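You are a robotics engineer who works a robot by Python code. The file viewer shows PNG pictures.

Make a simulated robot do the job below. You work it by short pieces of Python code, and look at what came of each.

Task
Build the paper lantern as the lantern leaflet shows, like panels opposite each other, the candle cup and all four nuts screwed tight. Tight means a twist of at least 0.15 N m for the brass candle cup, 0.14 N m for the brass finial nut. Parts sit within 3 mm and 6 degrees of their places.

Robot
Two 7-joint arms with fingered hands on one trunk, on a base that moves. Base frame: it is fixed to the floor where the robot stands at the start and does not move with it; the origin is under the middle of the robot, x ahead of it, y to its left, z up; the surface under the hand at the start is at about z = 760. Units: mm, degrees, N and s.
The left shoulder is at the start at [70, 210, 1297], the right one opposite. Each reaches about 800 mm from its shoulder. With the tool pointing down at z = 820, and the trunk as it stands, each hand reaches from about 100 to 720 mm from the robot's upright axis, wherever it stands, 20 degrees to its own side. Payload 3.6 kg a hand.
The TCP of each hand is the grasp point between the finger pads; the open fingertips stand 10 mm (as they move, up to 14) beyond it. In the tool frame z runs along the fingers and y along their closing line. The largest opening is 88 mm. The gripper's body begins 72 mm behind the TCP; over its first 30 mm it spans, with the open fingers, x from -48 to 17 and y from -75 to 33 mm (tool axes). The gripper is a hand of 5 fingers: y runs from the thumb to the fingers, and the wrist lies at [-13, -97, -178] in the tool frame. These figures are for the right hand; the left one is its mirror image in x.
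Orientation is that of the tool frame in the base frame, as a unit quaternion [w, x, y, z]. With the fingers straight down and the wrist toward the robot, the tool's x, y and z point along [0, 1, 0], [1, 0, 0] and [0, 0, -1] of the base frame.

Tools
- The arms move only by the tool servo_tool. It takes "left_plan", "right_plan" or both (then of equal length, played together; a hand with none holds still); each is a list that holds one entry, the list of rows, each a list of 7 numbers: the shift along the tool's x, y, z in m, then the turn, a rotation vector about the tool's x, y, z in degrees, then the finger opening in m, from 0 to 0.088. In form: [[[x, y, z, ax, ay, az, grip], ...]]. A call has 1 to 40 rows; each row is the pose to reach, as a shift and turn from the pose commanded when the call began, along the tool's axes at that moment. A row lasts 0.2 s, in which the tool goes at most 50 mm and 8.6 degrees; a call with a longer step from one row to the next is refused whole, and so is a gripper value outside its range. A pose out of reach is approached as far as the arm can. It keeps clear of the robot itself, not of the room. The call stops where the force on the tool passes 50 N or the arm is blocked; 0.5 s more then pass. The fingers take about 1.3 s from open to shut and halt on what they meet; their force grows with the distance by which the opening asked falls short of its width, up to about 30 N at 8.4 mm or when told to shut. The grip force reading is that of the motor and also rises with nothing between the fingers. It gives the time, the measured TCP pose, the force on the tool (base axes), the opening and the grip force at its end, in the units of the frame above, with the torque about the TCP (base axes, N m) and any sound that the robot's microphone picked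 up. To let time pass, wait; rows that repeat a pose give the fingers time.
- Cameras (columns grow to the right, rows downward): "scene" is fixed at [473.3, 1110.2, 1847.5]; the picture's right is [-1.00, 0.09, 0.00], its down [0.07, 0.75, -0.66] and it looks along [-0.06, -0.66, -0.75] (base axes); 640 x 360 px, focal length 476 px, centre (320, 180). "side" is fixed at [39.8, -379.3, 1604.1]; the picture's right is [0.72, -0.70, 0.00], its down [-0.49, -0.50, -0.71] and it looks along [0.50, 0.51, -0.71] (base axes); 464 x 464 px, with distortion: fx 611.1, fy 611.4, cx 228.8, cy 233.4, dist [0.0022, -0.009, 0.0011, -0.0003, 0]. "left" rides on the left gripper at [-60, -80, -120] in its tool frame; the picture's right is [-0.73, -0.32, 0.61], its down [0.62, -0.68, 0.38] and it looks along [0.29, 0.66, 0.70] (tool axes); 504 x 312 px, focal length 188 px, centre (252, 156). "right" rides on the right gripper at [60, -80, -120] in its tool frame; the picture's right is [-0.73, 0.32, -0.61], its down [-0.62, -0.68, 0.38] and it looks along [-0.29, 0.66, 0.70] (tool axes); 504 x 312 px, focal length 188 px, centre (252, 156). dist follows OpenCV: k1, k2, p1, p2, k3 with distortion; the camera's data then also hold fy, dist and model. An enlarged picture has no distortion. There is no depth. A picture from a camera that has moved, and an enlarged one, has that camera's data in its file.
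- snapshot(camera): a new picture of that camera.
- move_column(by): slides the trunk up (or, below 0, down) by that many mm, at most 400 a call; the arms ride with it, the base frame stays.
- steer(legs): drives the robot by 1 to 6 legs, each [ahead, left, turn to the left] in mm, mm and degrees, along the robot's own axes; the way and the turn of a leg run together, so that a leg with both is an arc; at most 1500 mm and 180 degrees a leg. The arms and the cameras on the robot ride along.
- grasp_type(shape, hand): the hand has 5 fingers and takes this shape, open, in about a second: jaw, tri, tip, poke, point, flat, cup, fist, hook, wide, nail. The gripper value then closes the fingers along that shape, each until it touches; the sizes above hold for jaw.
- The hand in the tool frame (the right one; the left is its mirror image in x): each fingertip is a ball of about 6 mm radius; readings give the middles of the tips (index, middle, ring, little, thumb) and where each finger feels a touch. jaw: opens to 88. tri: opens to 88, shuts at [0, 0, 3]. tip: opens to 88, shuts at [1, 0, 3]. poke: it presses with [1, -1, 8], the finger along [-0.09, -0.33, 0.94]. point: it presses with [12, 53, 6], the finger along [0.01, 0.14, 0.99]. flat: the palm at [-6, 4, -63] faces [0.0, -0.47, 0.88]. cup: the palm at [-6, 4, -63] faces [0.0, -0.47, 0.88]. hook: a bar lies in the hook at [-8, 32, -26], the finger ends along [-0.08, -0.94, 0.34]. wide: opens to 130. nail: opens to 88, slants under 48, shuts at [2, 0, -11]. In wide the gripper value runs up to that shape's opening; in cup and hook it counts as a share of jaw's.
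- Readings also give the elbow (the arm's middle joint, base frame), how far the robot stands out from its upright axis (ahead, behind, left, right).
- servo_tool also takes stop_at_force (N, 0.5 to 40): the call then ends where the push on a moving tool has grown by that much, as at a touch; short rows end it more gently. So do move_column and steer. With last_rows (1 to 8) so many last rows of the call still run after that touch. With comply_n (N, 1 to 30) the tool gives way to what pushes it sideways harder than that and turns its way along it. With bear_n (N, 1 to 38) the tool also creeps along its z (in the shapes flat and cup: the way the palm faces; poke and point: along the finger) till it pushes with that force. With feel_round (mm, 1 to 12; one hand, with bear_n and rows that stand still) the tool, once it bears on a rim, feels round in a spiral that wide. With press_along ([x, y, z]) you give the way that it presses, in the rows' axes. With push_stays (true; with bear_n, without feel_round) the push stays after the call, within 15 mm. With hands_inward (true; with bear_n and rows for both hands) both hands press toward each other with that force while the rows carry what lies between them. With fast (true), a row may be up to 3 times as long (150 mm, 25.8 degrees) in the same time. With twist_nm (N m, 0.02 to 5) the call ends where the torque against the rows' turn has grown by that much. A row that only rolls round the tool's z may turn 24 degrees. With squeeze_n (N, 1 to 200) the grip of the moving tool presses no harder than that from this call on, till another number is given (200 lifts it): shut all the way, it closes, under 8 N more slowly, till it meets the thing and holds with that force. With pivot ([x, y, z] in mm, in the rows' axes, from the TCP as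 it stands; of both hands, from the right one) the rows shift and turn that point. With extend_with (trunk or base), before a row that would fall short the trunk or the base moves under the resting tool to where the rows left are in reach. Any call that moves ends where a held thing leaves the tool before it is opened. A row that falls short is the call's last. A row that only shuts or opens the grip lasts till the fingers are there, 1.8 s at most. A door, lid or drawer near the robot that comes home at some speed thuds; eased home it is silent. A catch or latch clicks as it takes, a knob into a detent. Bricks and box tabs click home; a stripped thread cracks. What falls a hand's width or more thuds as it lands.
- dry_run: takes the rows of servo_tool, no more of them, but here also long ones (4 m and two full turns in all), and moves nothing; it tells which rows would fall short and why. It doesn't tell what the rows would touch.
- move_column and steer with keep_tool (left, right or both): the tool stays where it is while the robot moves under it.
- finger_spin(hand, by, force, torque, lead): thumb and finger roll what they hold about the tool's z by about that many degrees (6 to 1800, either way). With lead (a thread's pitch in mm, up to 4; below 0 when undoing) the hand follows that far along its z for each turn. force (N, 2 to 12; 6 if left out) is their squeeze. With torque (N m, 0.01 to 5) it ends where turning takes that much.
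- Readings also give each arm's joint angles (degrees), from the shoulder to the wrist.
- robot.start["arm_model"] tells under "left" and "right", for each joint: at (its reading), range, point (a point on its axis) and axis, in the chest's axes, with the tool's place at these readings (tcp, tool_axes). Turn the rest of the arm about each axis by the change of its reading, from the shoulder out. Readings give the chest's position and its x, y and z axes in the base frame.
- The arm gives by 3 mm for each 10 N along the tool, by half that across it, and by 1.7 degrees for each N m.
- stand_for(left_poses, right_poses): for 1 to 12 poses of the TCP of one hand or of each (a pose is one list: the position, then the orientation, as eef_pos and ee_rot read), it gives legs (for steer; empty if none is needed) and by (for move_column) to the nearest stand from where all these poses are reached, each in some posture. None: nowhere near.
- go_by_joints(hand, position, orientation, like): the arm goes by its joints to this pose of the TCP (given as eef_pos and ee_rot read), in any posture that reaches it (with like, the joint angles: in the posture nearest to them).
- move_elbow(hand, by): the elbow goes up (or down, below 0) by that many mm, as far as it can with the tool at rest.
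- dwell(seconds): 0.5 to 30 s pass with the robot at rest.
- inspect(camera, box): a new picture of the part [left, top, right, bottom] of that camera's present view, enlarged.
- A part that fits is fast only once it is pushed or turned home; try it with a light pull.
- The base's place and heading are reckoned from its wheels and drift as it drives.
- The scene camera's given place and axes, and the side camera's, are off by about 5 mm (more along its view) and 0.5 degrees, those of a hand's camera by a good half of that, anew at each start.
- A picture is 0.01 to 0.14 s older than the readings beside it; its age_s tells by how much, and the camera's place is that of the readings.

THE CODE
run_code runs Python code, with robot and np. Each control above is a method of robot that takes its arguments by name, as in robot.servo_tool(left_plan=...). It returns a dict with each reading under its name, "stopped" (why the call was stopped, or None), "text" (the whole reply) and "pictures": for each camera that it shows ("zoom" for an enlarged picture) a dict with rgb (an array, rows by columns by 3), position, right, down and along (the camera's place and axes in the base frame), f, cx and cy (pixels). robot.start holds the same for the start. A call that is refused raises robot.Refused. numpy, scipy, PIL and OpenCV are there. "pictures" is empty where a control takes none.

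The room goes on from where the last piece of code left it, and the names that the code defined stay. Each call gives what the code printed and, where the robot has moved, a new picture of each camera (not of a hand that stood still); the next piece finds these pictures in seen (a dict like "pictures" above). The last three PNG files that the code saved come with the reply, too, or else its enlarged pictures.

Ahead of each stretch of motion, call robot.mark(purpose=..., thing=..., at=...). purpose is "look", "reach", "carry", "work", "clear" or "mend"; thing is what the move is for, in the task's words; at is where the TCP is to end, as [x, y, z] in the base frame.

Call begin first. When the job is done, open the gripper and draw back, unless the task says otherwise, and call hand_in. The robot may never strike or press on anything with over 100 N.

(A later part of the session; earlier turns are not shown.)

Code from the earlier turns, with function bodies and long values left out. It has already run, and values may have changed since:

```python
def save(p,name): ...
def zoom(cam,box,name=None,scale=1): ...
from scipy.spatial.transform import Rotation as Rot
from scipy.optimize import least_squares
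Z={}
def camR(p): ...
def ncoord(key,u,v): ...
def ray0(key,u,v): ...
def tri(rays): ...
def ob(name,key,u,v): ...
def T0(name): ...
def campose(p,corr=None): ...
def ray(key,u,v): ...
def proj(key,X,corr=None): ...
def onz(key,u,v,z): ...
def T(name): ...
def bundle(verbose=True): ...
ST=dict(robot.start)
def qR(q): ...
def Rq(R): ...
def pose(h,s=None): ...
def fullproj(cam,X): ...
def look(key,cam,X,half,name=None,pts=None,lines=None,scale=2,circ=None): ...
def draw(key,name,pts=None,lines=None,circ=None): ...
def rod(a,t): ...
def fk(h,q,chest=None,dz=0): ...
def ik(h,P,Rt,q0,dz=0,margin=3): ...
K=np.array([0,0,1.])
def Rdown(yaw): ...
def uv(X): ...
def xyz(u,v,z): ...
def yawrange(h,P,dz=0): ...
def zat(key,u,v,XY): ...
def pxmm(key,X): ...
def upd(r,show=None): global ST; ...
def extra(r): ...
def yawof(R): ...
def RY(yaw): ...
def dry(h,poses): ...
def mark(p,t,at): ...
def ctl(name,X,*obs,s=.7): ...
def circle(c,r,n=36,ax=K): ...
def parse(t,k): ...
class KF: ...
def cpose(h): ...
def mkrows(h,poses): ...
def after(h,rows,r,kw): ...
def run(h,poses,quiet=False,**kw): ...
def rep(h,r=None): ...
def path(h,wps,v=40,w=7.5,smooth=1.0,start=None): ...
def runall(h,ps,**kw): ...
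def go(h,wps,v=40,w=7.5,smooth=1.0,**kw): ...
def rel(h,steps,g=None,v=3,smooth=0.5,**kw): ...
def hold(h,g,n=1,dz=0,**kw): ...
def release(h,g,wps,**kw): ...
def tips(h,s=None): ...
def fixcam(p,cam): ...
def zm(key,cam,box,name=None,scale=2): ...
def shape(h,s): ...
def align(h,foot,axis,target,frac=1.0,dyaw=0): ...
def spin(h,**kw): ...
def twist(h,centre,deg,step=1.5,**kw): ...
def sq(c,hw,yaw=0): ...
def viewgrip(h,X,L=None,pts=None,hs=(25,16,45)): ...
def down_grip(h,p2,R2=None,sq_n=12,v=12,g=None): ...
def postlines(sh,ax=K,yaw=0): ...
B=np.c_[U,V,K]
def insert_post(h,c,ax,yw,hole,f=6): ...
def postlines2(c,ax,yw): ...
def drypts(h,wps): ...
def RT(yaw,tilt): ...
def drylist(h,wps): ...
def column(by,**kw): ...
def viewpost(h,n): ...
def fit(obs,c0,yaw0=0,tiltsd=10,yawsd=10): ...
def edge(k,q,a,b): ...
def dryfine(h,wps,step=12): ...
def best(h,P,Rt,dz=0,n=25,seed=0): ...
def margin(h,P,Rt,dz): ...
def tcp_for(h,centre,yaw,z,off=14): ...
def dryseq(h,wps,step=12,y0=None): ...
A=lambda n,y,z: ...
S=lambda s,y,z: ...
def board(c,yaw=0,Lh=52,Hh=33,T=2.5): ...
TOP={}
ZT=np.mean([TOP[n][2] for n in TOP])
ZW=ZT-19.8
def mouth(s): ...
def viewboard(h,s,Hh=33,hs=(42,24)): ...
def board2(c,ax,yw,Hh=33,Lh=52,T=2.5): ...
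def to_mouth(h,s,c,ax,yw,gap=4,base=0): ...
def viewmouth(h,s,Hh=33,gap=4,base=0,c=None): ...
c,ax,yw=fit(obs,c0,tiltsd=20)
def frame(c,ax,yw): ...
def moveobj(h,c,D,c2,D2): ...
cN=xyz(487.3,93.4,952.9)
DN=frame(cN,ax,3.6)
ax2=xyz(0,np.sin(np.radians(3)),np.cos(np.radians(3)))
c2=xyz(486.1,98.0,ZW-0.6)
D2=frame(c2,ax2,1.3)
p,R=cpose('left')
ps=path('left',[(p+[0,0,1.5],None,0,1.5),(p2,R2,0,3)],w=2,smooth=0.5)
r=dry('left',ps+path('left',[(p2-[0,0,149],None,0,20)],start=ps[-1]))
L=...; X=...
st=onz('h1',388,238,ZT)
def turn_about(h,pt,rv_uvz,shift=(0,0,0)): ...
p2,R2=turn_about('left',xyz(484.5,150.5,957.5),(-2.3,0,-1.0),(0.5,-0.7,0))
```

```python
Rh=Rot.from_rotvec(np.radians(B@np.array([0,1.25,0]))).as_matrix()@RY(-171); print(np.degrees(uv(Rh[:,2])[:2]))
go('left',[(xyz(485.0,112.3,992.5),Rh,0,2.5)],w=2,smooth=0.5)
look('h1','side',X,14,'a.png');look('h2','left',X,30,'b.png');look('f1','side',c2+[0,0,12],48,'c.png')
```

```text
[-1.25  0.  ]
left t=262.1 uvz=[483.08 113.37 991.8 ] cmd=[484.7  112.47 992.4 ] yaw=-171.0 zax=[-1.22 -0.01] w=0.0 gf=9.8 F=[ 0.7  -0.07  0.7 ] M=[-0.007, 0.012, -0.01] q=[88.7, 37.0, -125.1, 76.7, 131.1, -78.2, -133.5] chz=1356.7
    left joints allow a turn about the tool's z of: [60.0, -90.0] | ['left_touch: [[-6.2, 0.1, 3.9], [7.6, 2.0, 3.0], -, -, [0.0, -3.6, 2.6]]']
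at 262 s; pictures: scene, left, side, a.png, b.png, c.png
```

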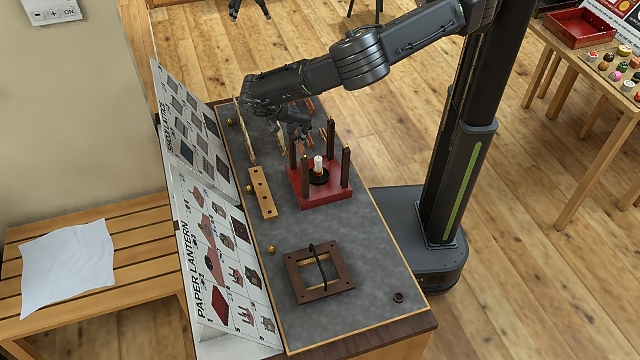

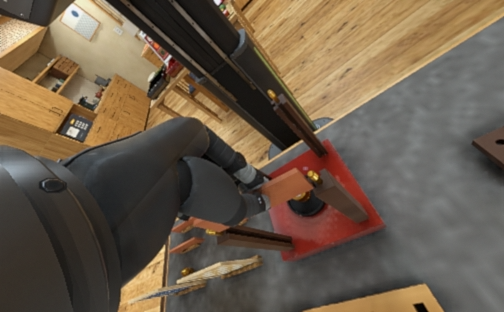

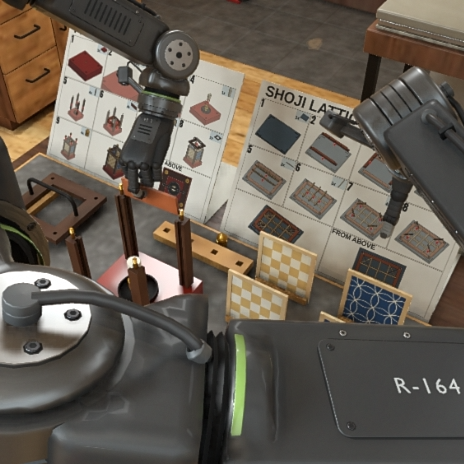

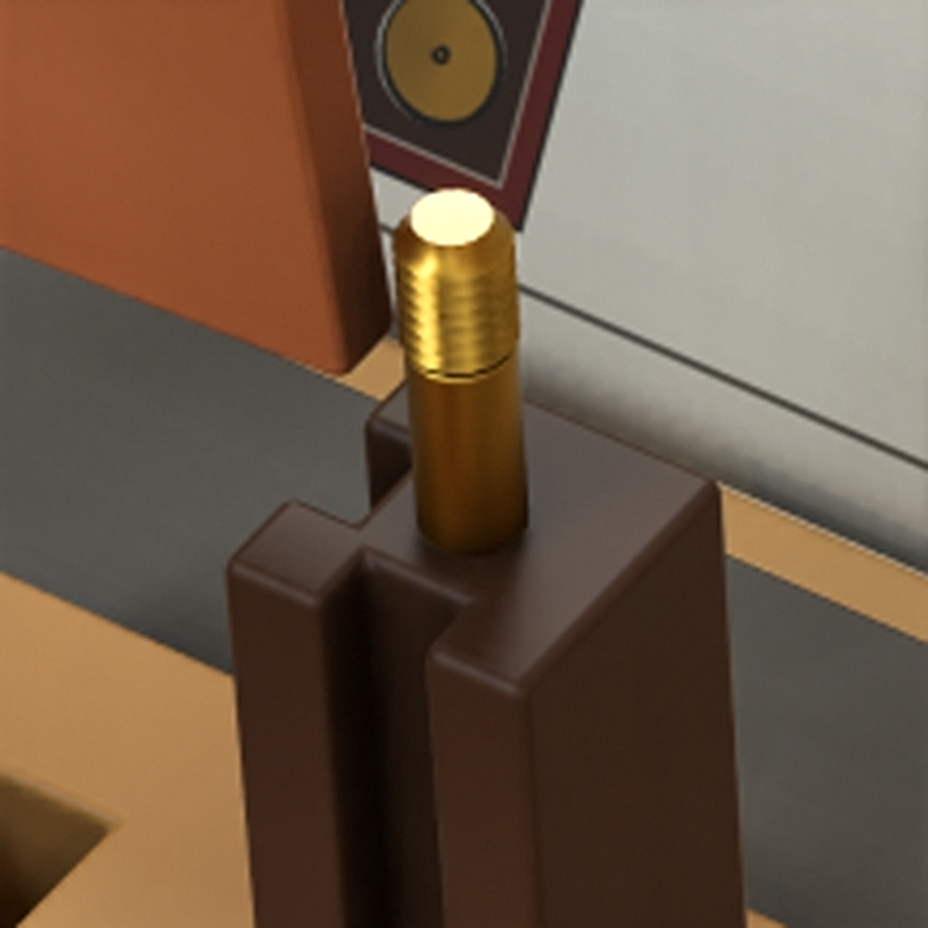

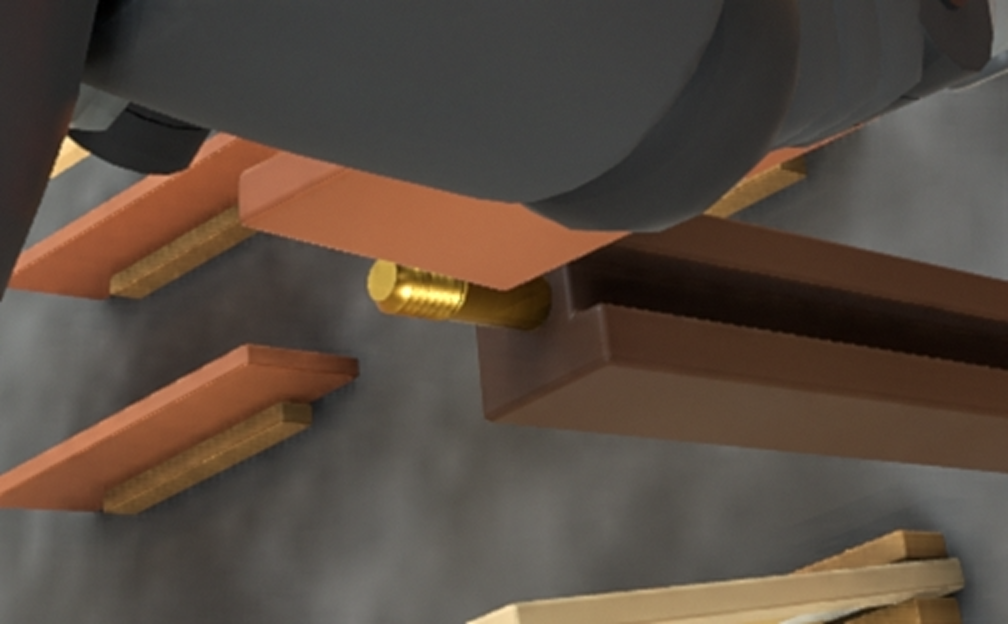

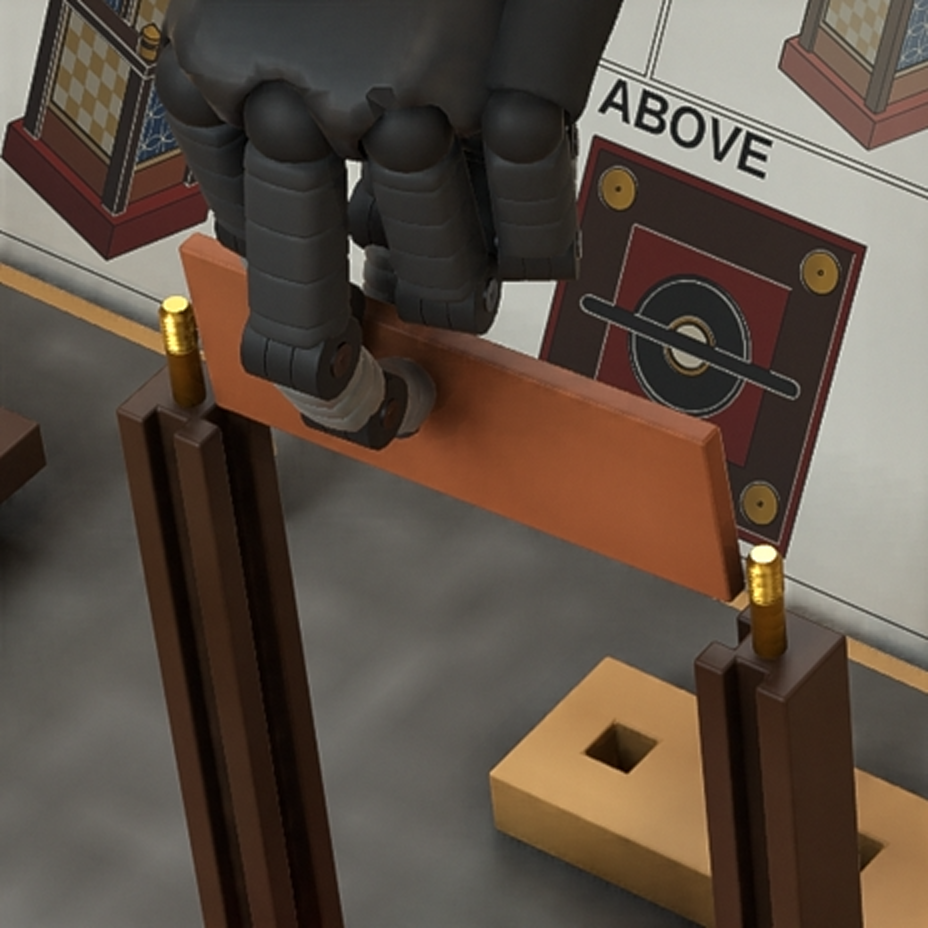

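```python
import inspect as _i
m=mouth('F'); print(uv(m[0]),m[1:])
look('g1','side',m[0]+[0,0,15],75,'a.png',pts=list(TOP.values()))
look('g2','scene',m[0]+[0,0,15],30,'b.png',pts=list(TOP.values()))
look('g3','left',m[0]+[0,0,10],90,'c.png',pts=list(TOP.values()))
rep('left'); print(ST['left_fingertips'])
```

```text
[486.33  97.61 960.95] (np.float64(0.9409463172245587), np.float64(114.77884479633956))
left t=262.1 uvz=[483.08 113.37 991.8 ] cmd=[484.7  112.47 992.4 ] yaw=-171.0 zax=[-1.22 -0.01] w=0.0 gf=9.8 F=[ 0.7  -0.07  0.7 ] M=[-0.007, 0.012, -0.01] q=[88.7, 37.0, -125.1, 76.7, 131.1, -78.2, -133.5] chz=1356.7
[[-6.9, 2.9, 4.0], [6.9, 5.7, 3.4], [20.8, -4.2, -55.0], [30.3, -4.7, -59.3], [0.7, -7.9, 3.1]]
at 262 s; pictures: a.png, b.png, c.png
```

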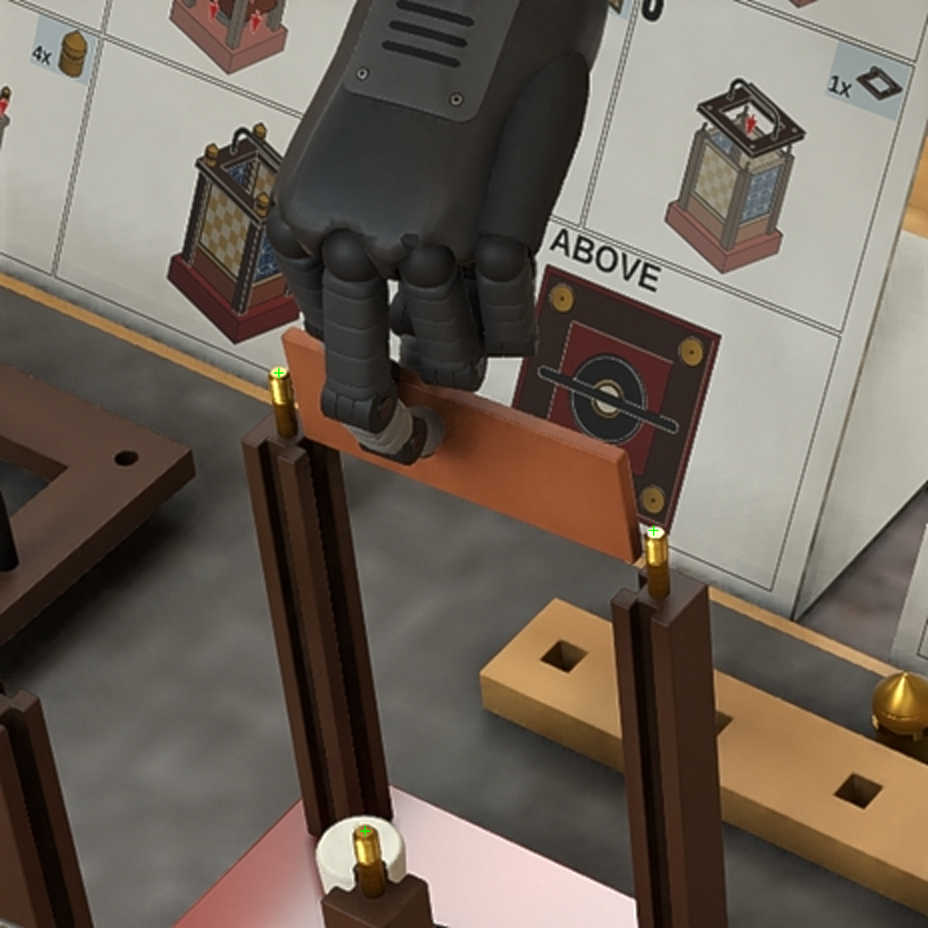

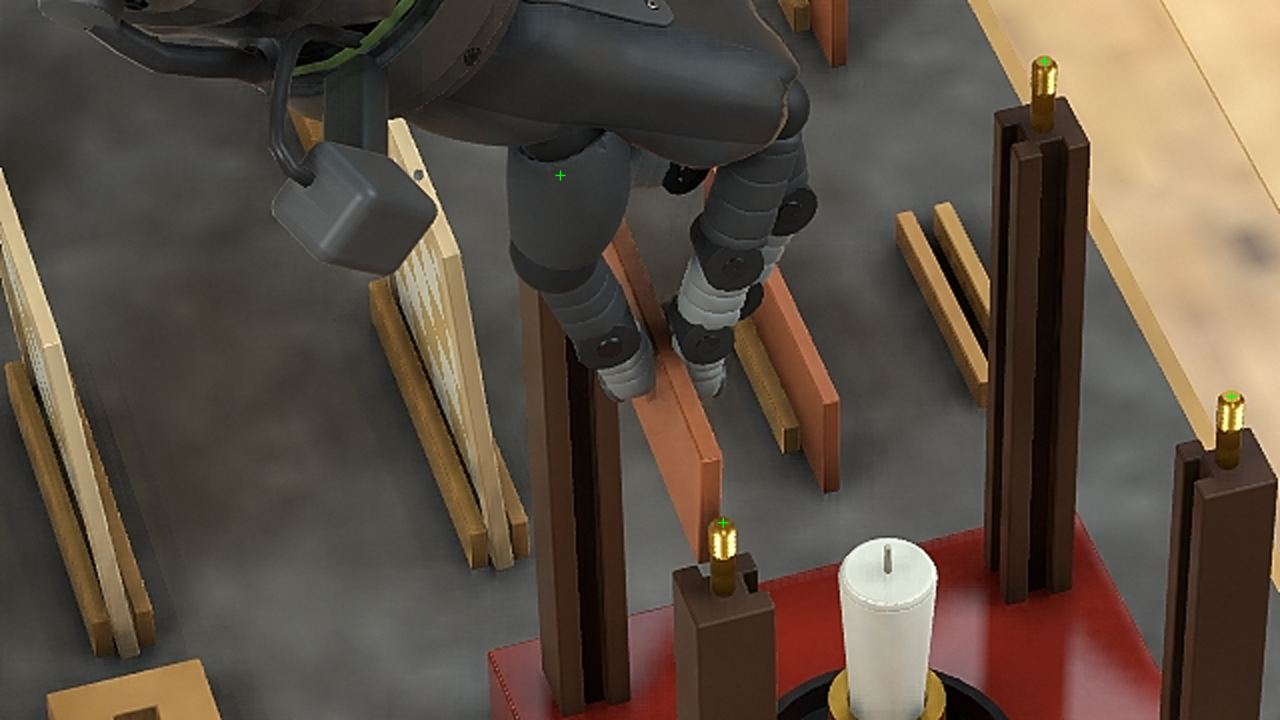

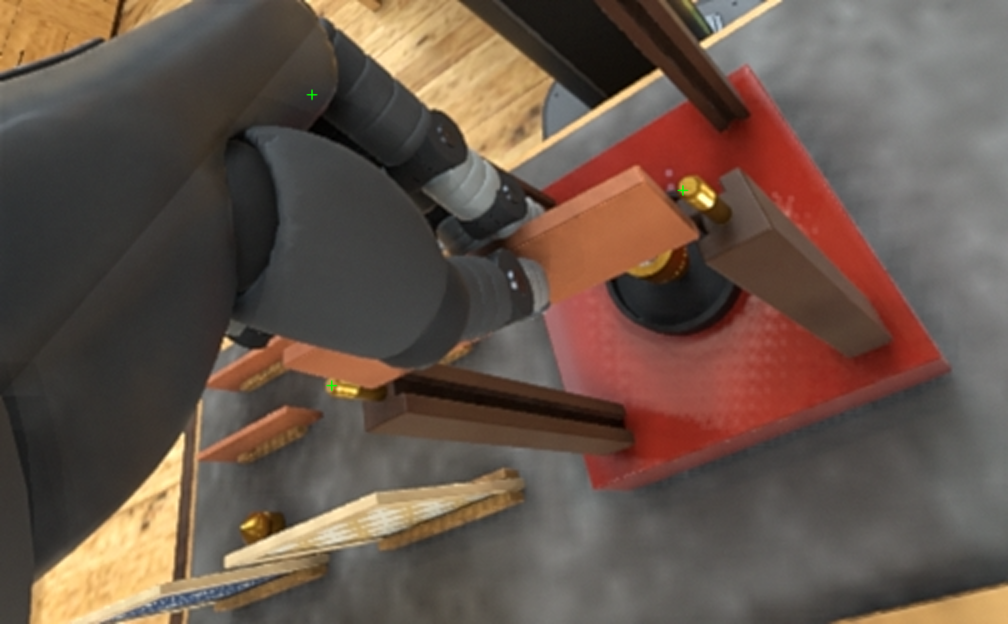

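```python
look('k1','side',TOP['FL']+[0,0,-8],20,'a.png')
look('k2','side',TOP['FR']+[0,0,-5],20,'b.png')
look('k3','scene',TOP['FL']+[0,0,-2],9,'c.png')
```

```text
at 262 s; pictures: a.png, b.png, c.png
```

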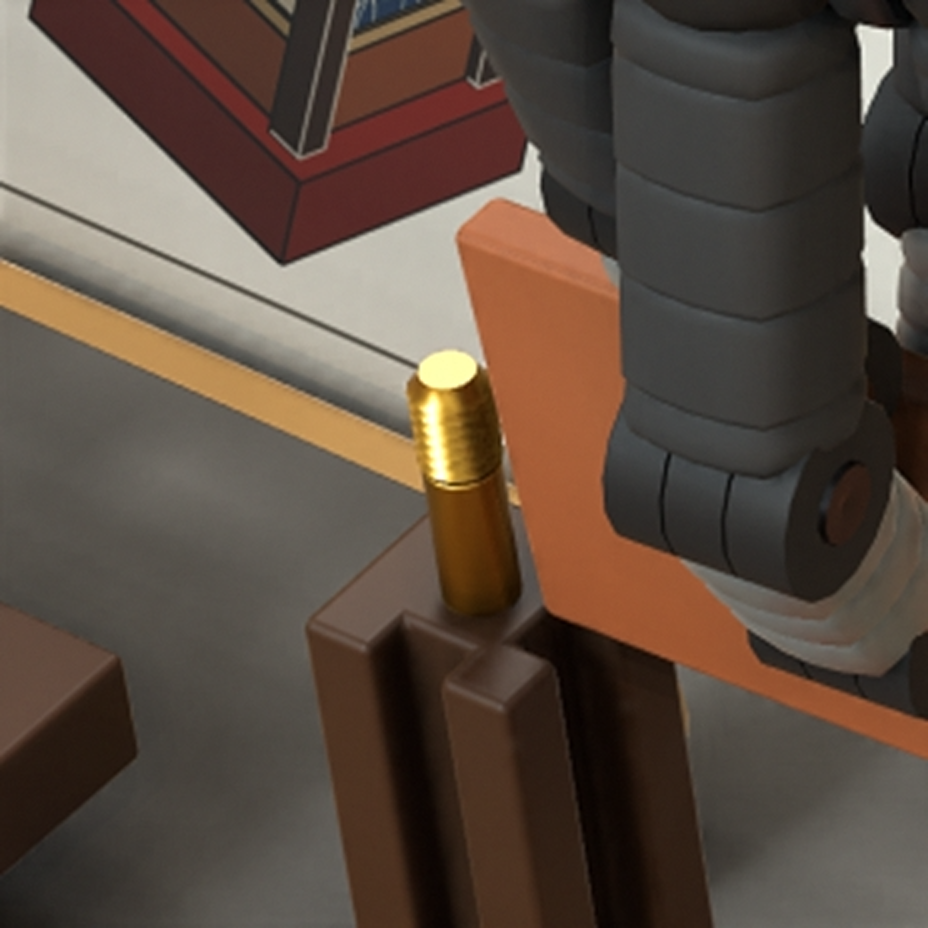

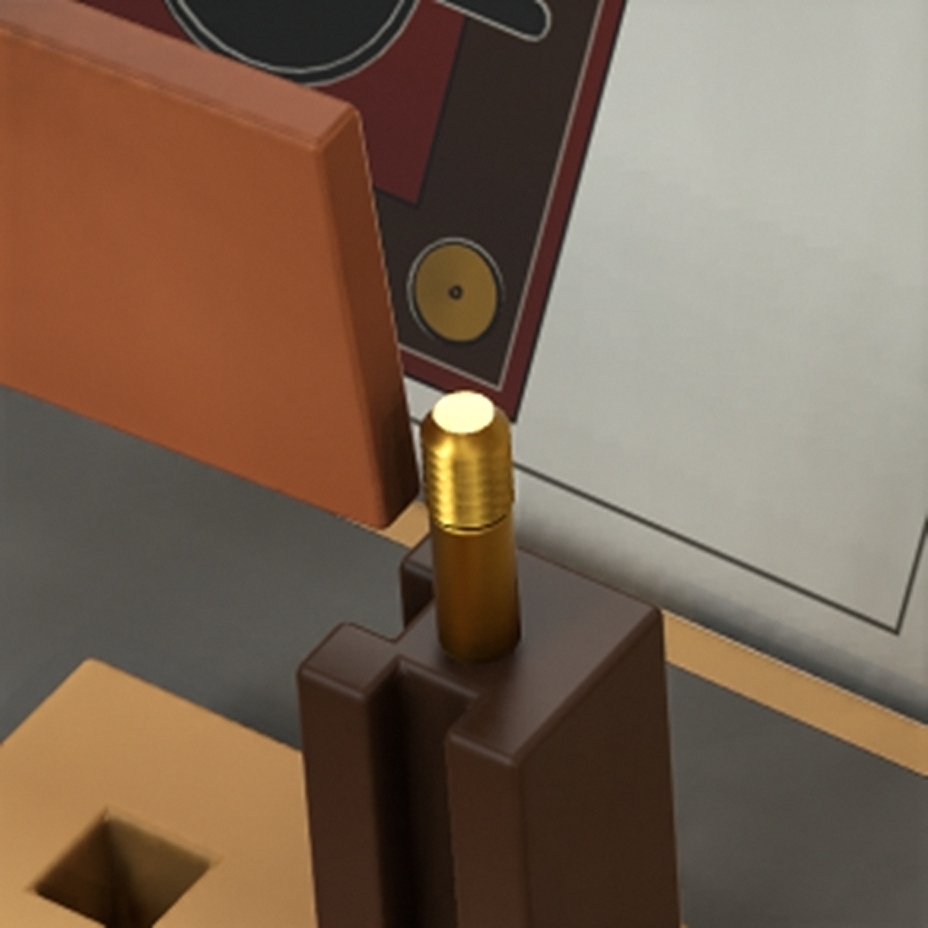

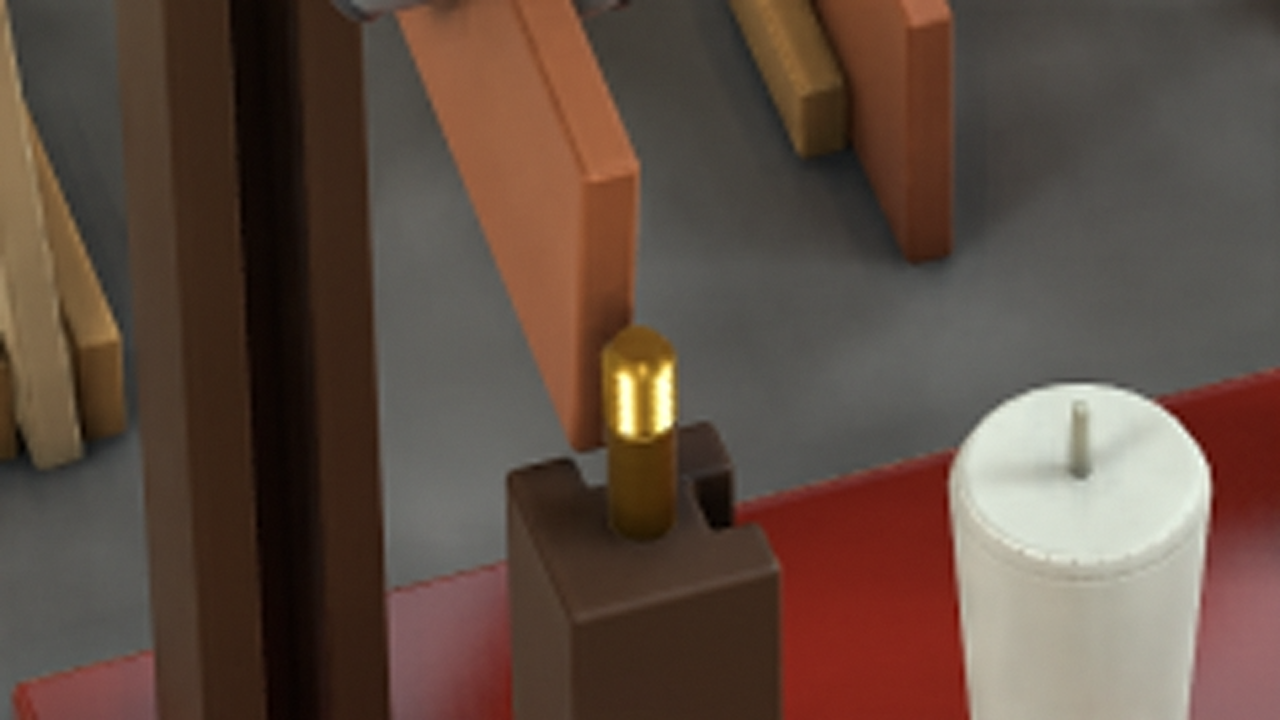

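```python
def fitb(obs,c0,yaw0=0,Lh0=52,H0=33,free=True,tiltsd=10):
    "obs: (key,(u,v),(a,b,t)) a=+-1 thickness side, b=+-1 end, t=0 bottom/1 top"
    def res(x,det=False):
        R=B@Rot.from_rotvec(np.radians([x[3],x[4],0])).as_matrix()@rod(K,np.radians(x[5])); out=[];dd=[]
        mm=lambda m:x[:3]+R@np.array([m[0]*2.5,m[1]*x[6],m[2]*x[7]])
        for o in obs:
            k,q,m=o[:3]; X=mm(m); sg=0.3 if Z[k]['cam'] in('side','scene') else 0.9
            a=proj(k,X)[0]
            if len(o)==3: e=(a-q)*pxmm(k,X)
            else:
                b=proj(k,mm(o[3]))[0]; d=(b-a)/np.linalg.norm(b-a); e=np.array([(d[0]*(q[1]-a[1])-d[1]*(q[0]-a[0]))*pxmm(k,X)])
            out+=list(e/sg); dd.append(np.linalg.norm(e))
        s=2 if free else .05
        return dd if det else np.r_[out,x[3:5]/tiltsd,(x[5]-yaw0)/10,(x[6]-Lh0)/s,(x[7]-H0)/s]
    s=least_squares(res,np.r_[c0,0,0,yaw0,Lh0,H0]); x=s.x; R=B@Rot.from_rotvec(np.radians([x[3],x[4],0])).as_matrix(); D=R@rod(K,np.radians(x[5]))
    sd=np.sqrt(np.diag(np.linalg.inv(s.jac.T@s.jac)))
    print('fit',uv(x[:3]),'lean',np.degrees(uv(R[:,2])[:2]),'yaw %.1f'%x[5],'Lh,H',x[6:],'sd',sd,'res',np.round(res(x,True),1))
    print(' ends',uv(x[:3]+D[:,1]*x[6]),uv(x[:3]-D[:,1]*x[6]))
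    return x[:3],D
obs=[('k1',(455,238),(-1,1,1)),('k1',(496,196),(1,1,1)),('k1',(547,610),(-1,1,0)),
('k2',(318,150),(-1,-1,1)),('k2',(358,106),(1,-1,1)),('k2',(385,529),(-1,-1,0)),('k2',(421,493),(1,-1,0)),
('k3',(582,181),(1,1,1)),('k3',(639,169),(-1,1,1)),('k3',(573,452),(1,1,0))]
c,D=fitb(obs,mouth('F')[0]+[0,0,5])
x,e=tri([ray('k1',447,369),ray('k3',638,337)]);print('FL',uv(x),e)
print('FL onz',uv(onz('k1',447,369,ZT)),uv(onz('k3',638,337,ZT)),'FR',uv(onz('k2',464,411,ZT)))
c2,D2=fitb(obs+[('k3',(397,12),(1,1,0),(1,-1,0)),('k3',(515,0),(1,1,1),(1,-1,1)),('k3',(575,5),(-1,1,1),(-1,-1,1))],mouth('F')[0]+[0,0,5])
print(uv(onz('g3',693,186,ZT)),uv(onz('g3',334,389,ZT)))
L=[[c2+D2@np.array([a*2.5,b*52,z]) for a,b in[(1,1),(1,-1),(-1,-1),(-1,1),(1,1)]] for z in(0,33)]
draw('g3','a.png',lines=L,pts=list(TOP.values()));draw('g2','b.png',lines=L,pts=list(TOP.values()))
```

```text
fit [486.42  96.47 966.65] lean [-1.1   4.13] yaw -0.5 Lh,H [52.14 32.73] sd [0.36 0.54 0.54 0.44 0.45 0.41 0.33 0.29] res [0.1 0.4 0.1 0.2 0.2 0.4 0.5 0.1 0.3 0. ]
 ends [486.87 148.48 962.91] [485.98  44.46 970.4 ]
FL [485.43 154.88 981.01] [0.17, 0.17]
FL onz [485.48 155.16 980.75] [485.49 154.5  980.75] FR [487.01  39.66 980.75]
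fit [486.43  96.45 966.66] lean [-1.26  4.14] yaw -0.5 Lh,H [52.15 32.78] sd [0.19 0.3  0.31 0.26 0.35 0.25 0.21 0.26] res [0.2 0.3 0.1 0.2 0.2 0.4 0.5 0.  0.3 0.1 0.1 0.4 0.1]
 ends [486.89 148.46 962.9 ] [485.98  44.43 970.41]
[485.72 157.44 980.75] [488.55  41.09 980.75]
at 262 s; pictures: a.png, b.png
```

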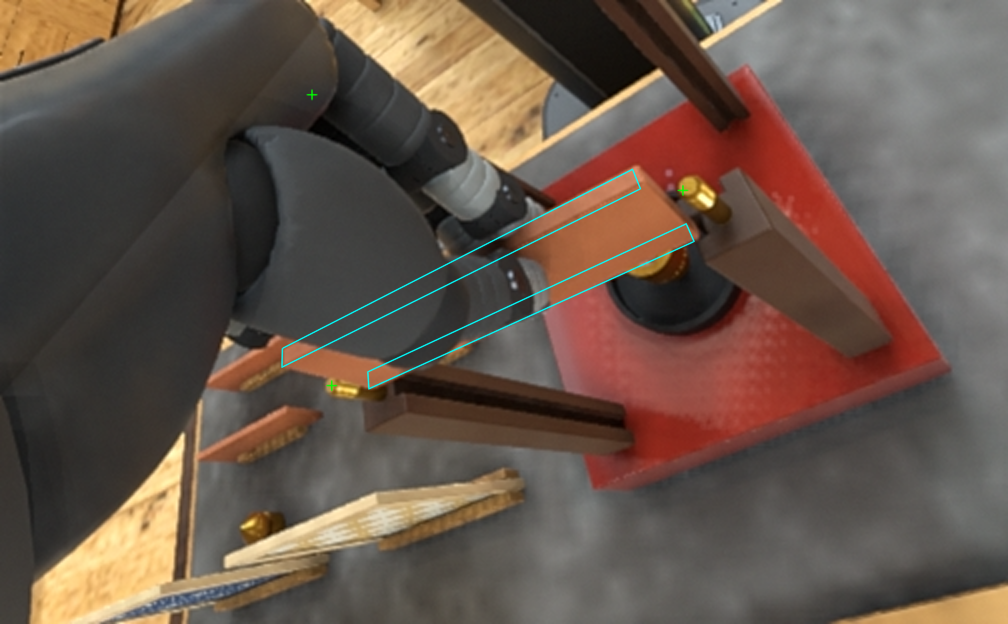

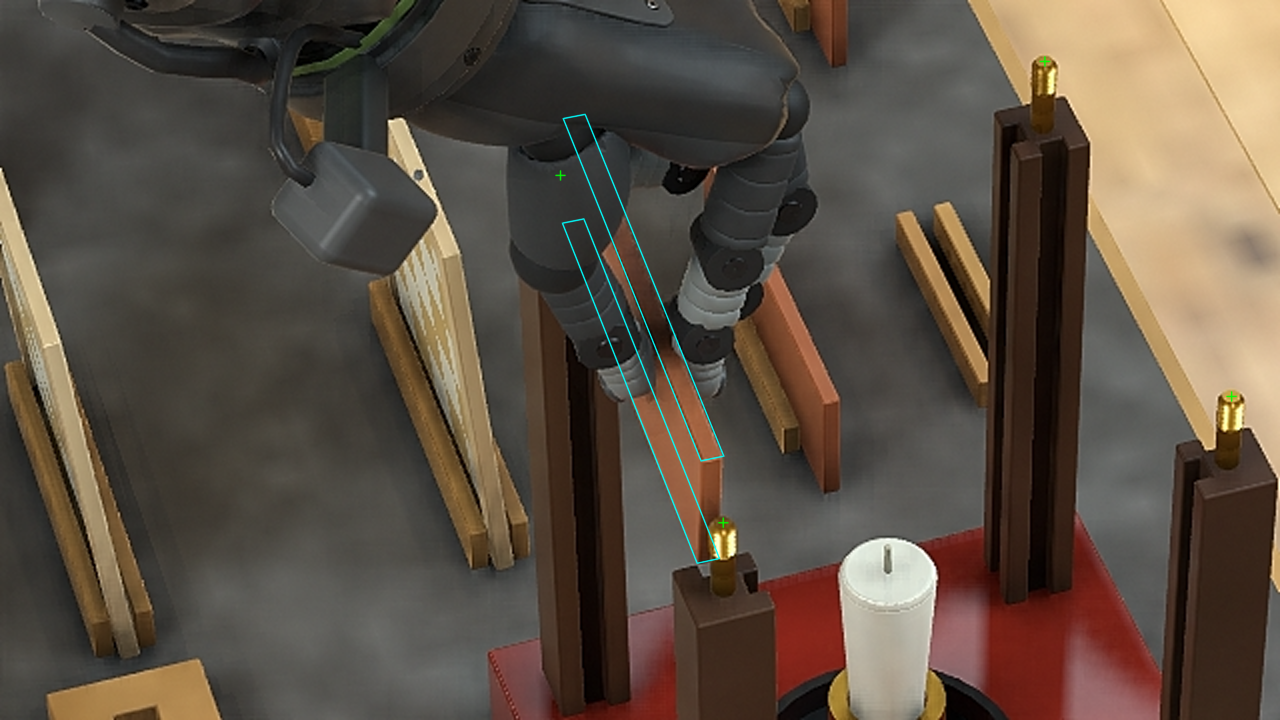

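```python
TOP['FL']=xyz(485.45,154.9,ZT);TOP['FR']=xyz(487.1,39.8,ZT)
h='left'; m=mouth('F')
ax=xyz(0,np.sin(np.radians(1.0)),1); ax/=np.linalg.norm(ax)
Dt=frame(None,ax,m[1]); ct=m[0]+[0,0,2.5]
p2,R2=moveobj(h,c2,D2,ct,Dt); print(uv(p2),yawof(R2))
mark('mend','skirt board',p2)
go(h,[(p2,R2,0,3)],w=2,smooth=0.5)
look('k1','side',TOP['FL']+[0,0,-8],20,'a.png')
look('k2','side',TOP['FR']+[0,0,-5],20,'b.png')
look('k3','scene',TOP['FL']+[0,0,-2],9,'c.png')
```

```text
[484.81 111.91 990.06] -169.64439225188414
left t=263.3 uvz=[486.85 111.1  988.1 ] cmd=[485.09 111.8  989.79] yaw=-169.6 zax=[-2.59  3.07] w=0.0 gf=9.5 F=[ 0.22 -0.36 -0.1 ] M=[0.032, 0.003, -0.05] q=[87.5, 34.4, -126.0, 73.3, 132.1, -79.7, -131.7] chz=1360.7
    left joints allow a turn about the tool's z of: [60.0, -90.0] | ['left_touch: [[-6.0, 0.1, 4.2], [8.3, 1.4, 2.7], -, -, [0.5, -3.8, 3.3]]']
at 263 s; pictures: scene, left, side, a.png, b.png, c.png
```

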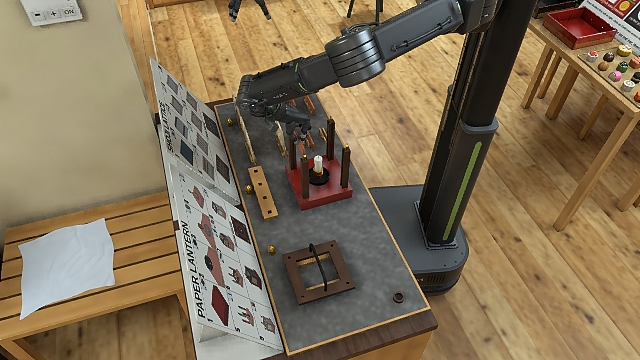

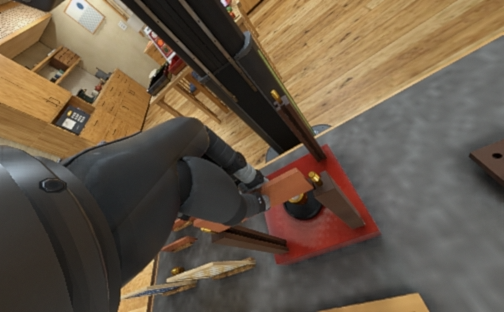

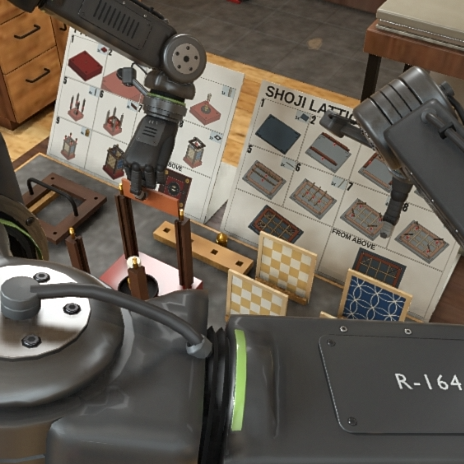

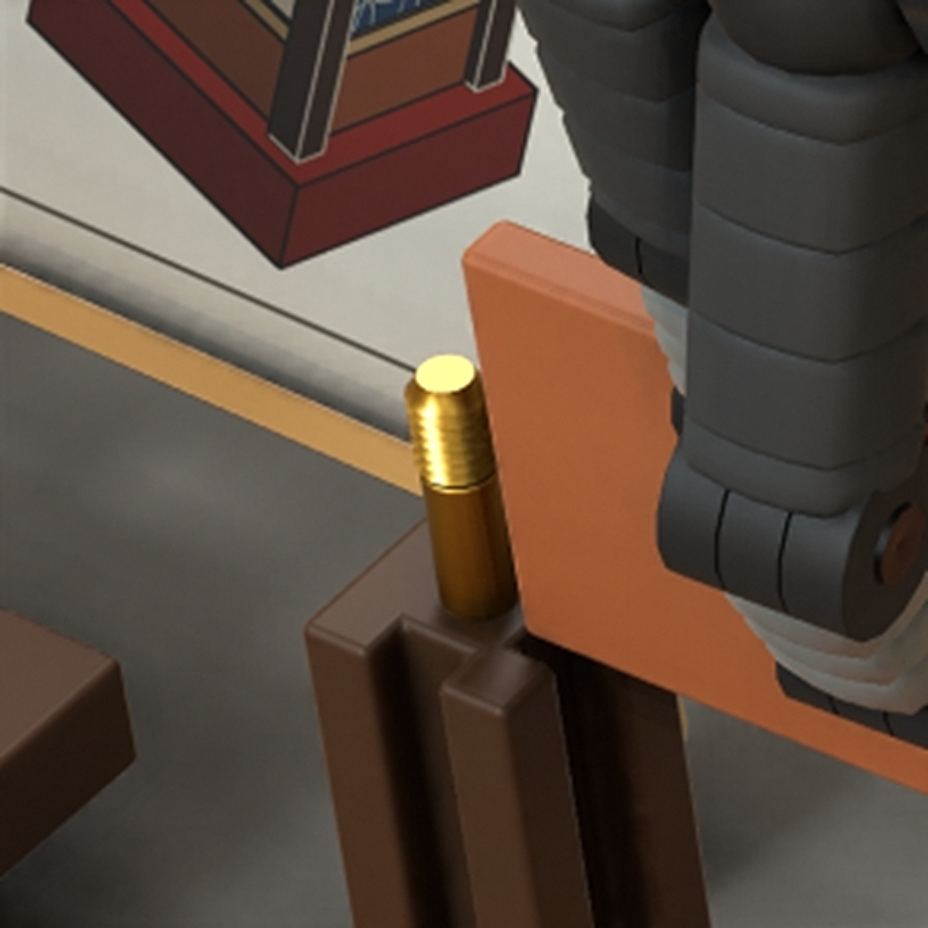

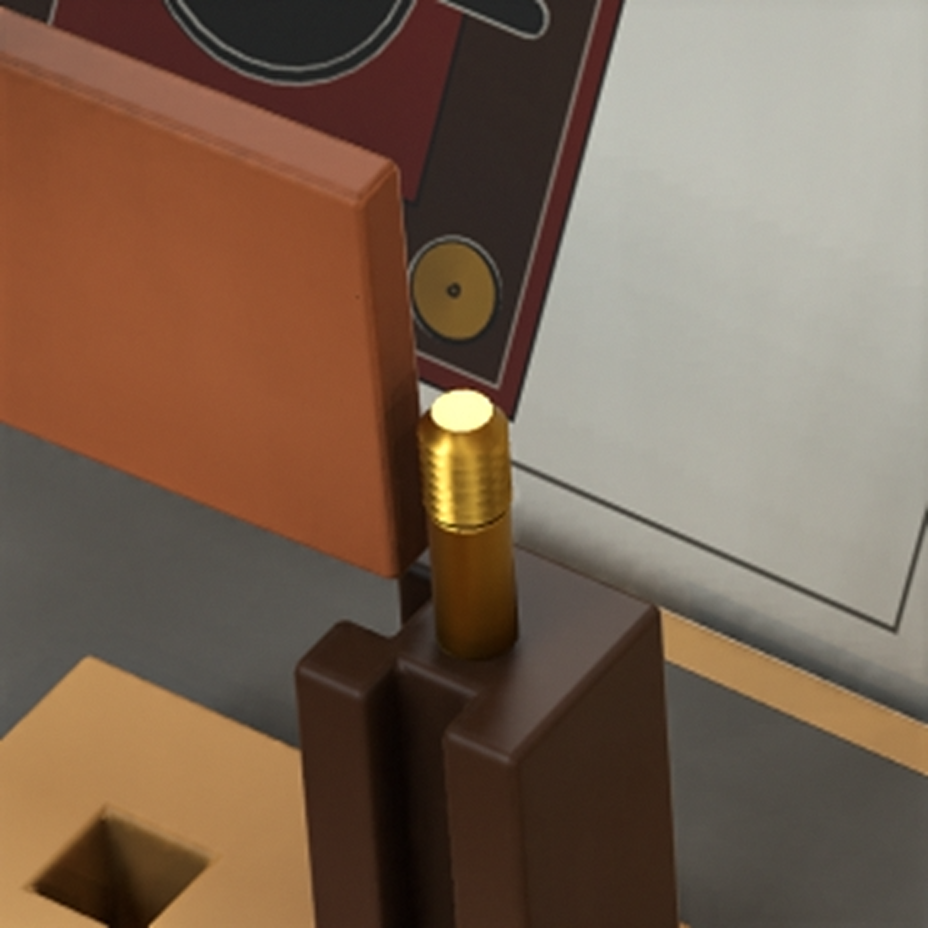

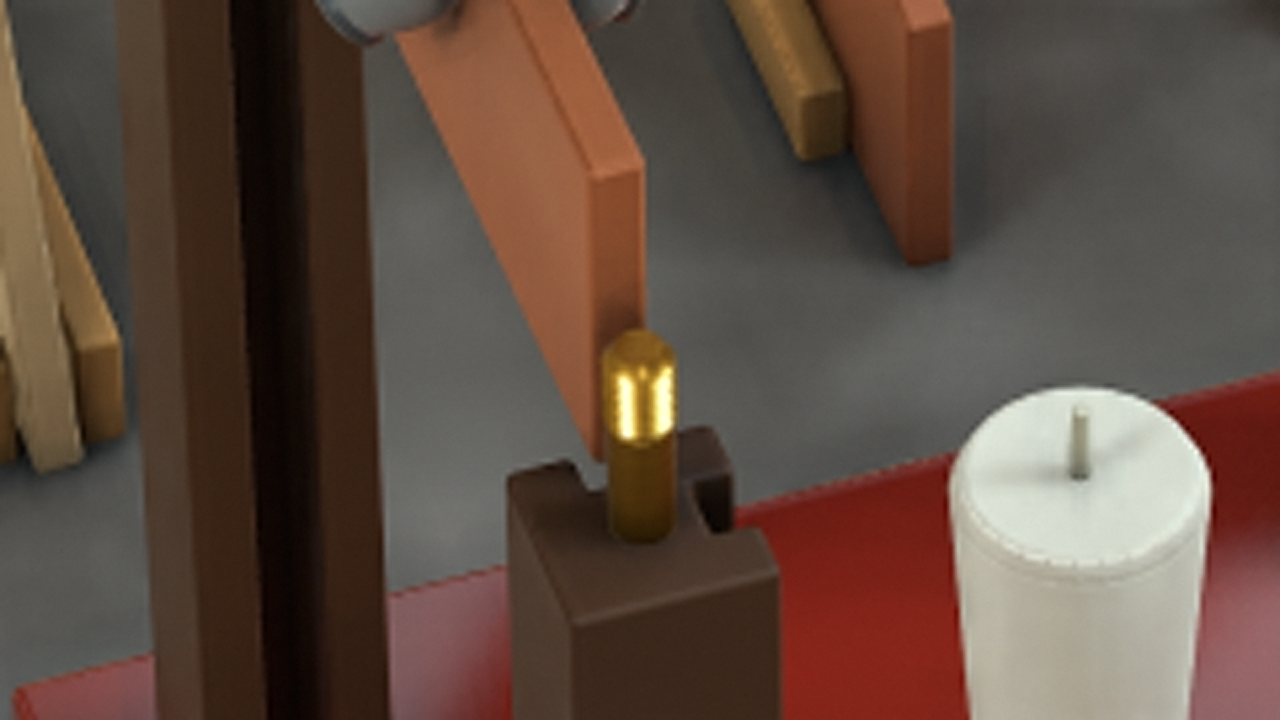

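```python
obs=[('k1',(461,262),(-1,1,1)),('k1',(501,218),(1,1,1)),('k1',(526,632),(-1,1,0)),
('k2',(360,205),(-1,-1,1)),('k2',(398,161),(1,-1,1)),('k2',(394,579),(-1,-1,0)),
('k3',(591,178),(1,1,1)),('k3',(644,166),(-1,1,1)),('k3',(594,461),(1,1,0)),('k3',(397,35),(1,1,0),(1,-1,0)),('k3',(510,0),(1,1,1),(1,-1,1)),('k3',(570,0),(-1,1,1),(-1,-1,1))]
c,D=fitb(obs,mouth('F')[0]+[0,0,5],Lh0=52.1,H0=32.8,free=False)
print('FL',uv(onz('k1',445,373,ZT)),uv(onz('k3',638,341,ZT)),'FR',uv(onz('k2',462,410,ZT)))
look('k4','left',TOP['FR']+[0,0,-12],22,'a.png')
look('k5','left',TOP['FL']+[0,0,-12],26,'b.png')
```

```text
fit [486.43  96.87 963.35] lean [-0.03  1.24] yaw 1.2 Lh,H [52.1  32.79] sd [0.18 0.21 0.18 0.19 0.37 0.17 0.05 0.05] res [0.2 0.2 0.1 0.2 0.1 0.1 0.2 0.5 0.1 0.1 0.3 0.1]
 ends [485.31 148.95 962.22] [487.55  44.79 964.48]
FL [485.45 155.16 980.75] [485.51 154.59 980.75] FR [486.93  39.6  980.75]
at 263 s; pictures: a.png, b.png
```

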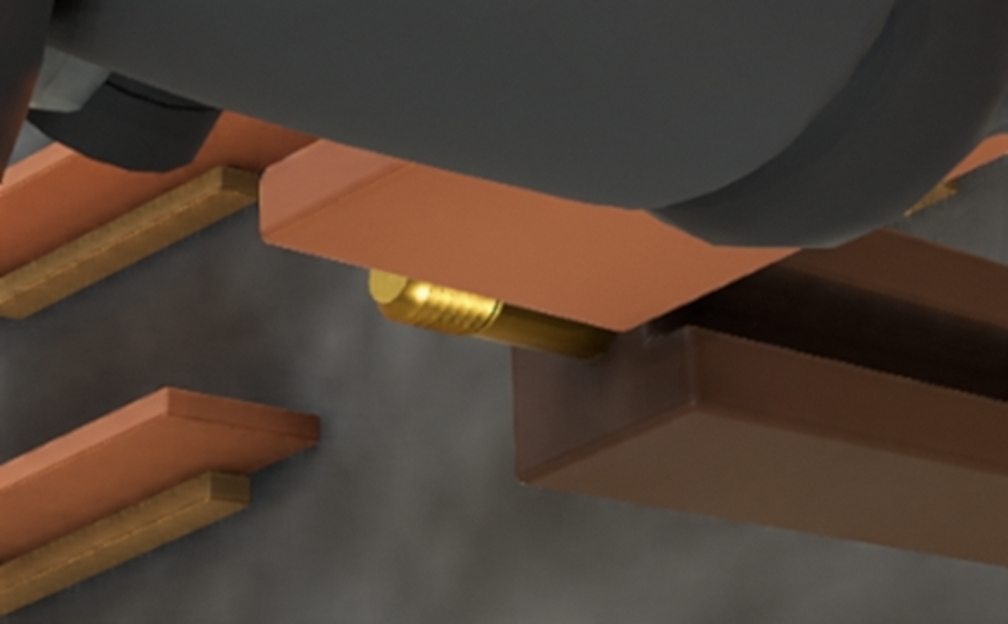

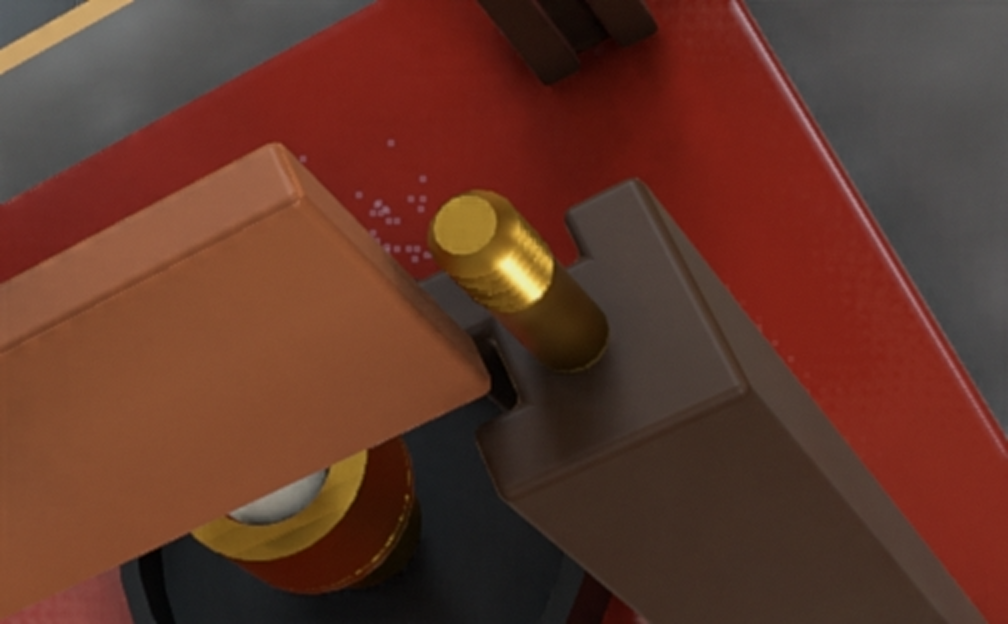

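```python
p,R=cpose(h)
p1,R1=turn_about(h,c,(0,0,-0.5),(-0.25,0.35,-0.3))
p2=p1+[0,0,-9]
mark('carry','skirt board',p2)
go(h,[(p1,R1,0,1),(p2,None,0,2.5)],w=2,smooth=0.5)
look('k1','side',TOP['FL']+[0,0,-14],20,'a.png')
look('k2','side',TOP['FR']+[0,0,-12],20,'b.png')
look('k4','left',TOP['FR']+[0,0,-16],22,'c.png')
```

```text
left t=265.0 uvz=[484.52 112.09 979.7 ] cmd=[484.92 112.15 980.39] yaw=-170.2 zax=[-2.57  3.09] w=0.0 gf=9.8 F=[ 0.22  0.05 -0.1 ] M=[-0.022, -0.005, 0.0] q=[86.2, 33.8, -125.8, 72.1, 131.6, -79.6, -132.5] chz=1360.7
    left joints allow a turn about the tool's z of: [60.0, -90.0] | ['left_touch: [[-7.9, -0.5, 4.1], [8.5, 3.2, 3.2], -, -, [-1.0, -4.6, 3.3]]']
at 265 s; pictures: scene, left, side, a.png, b.png, c.png
```

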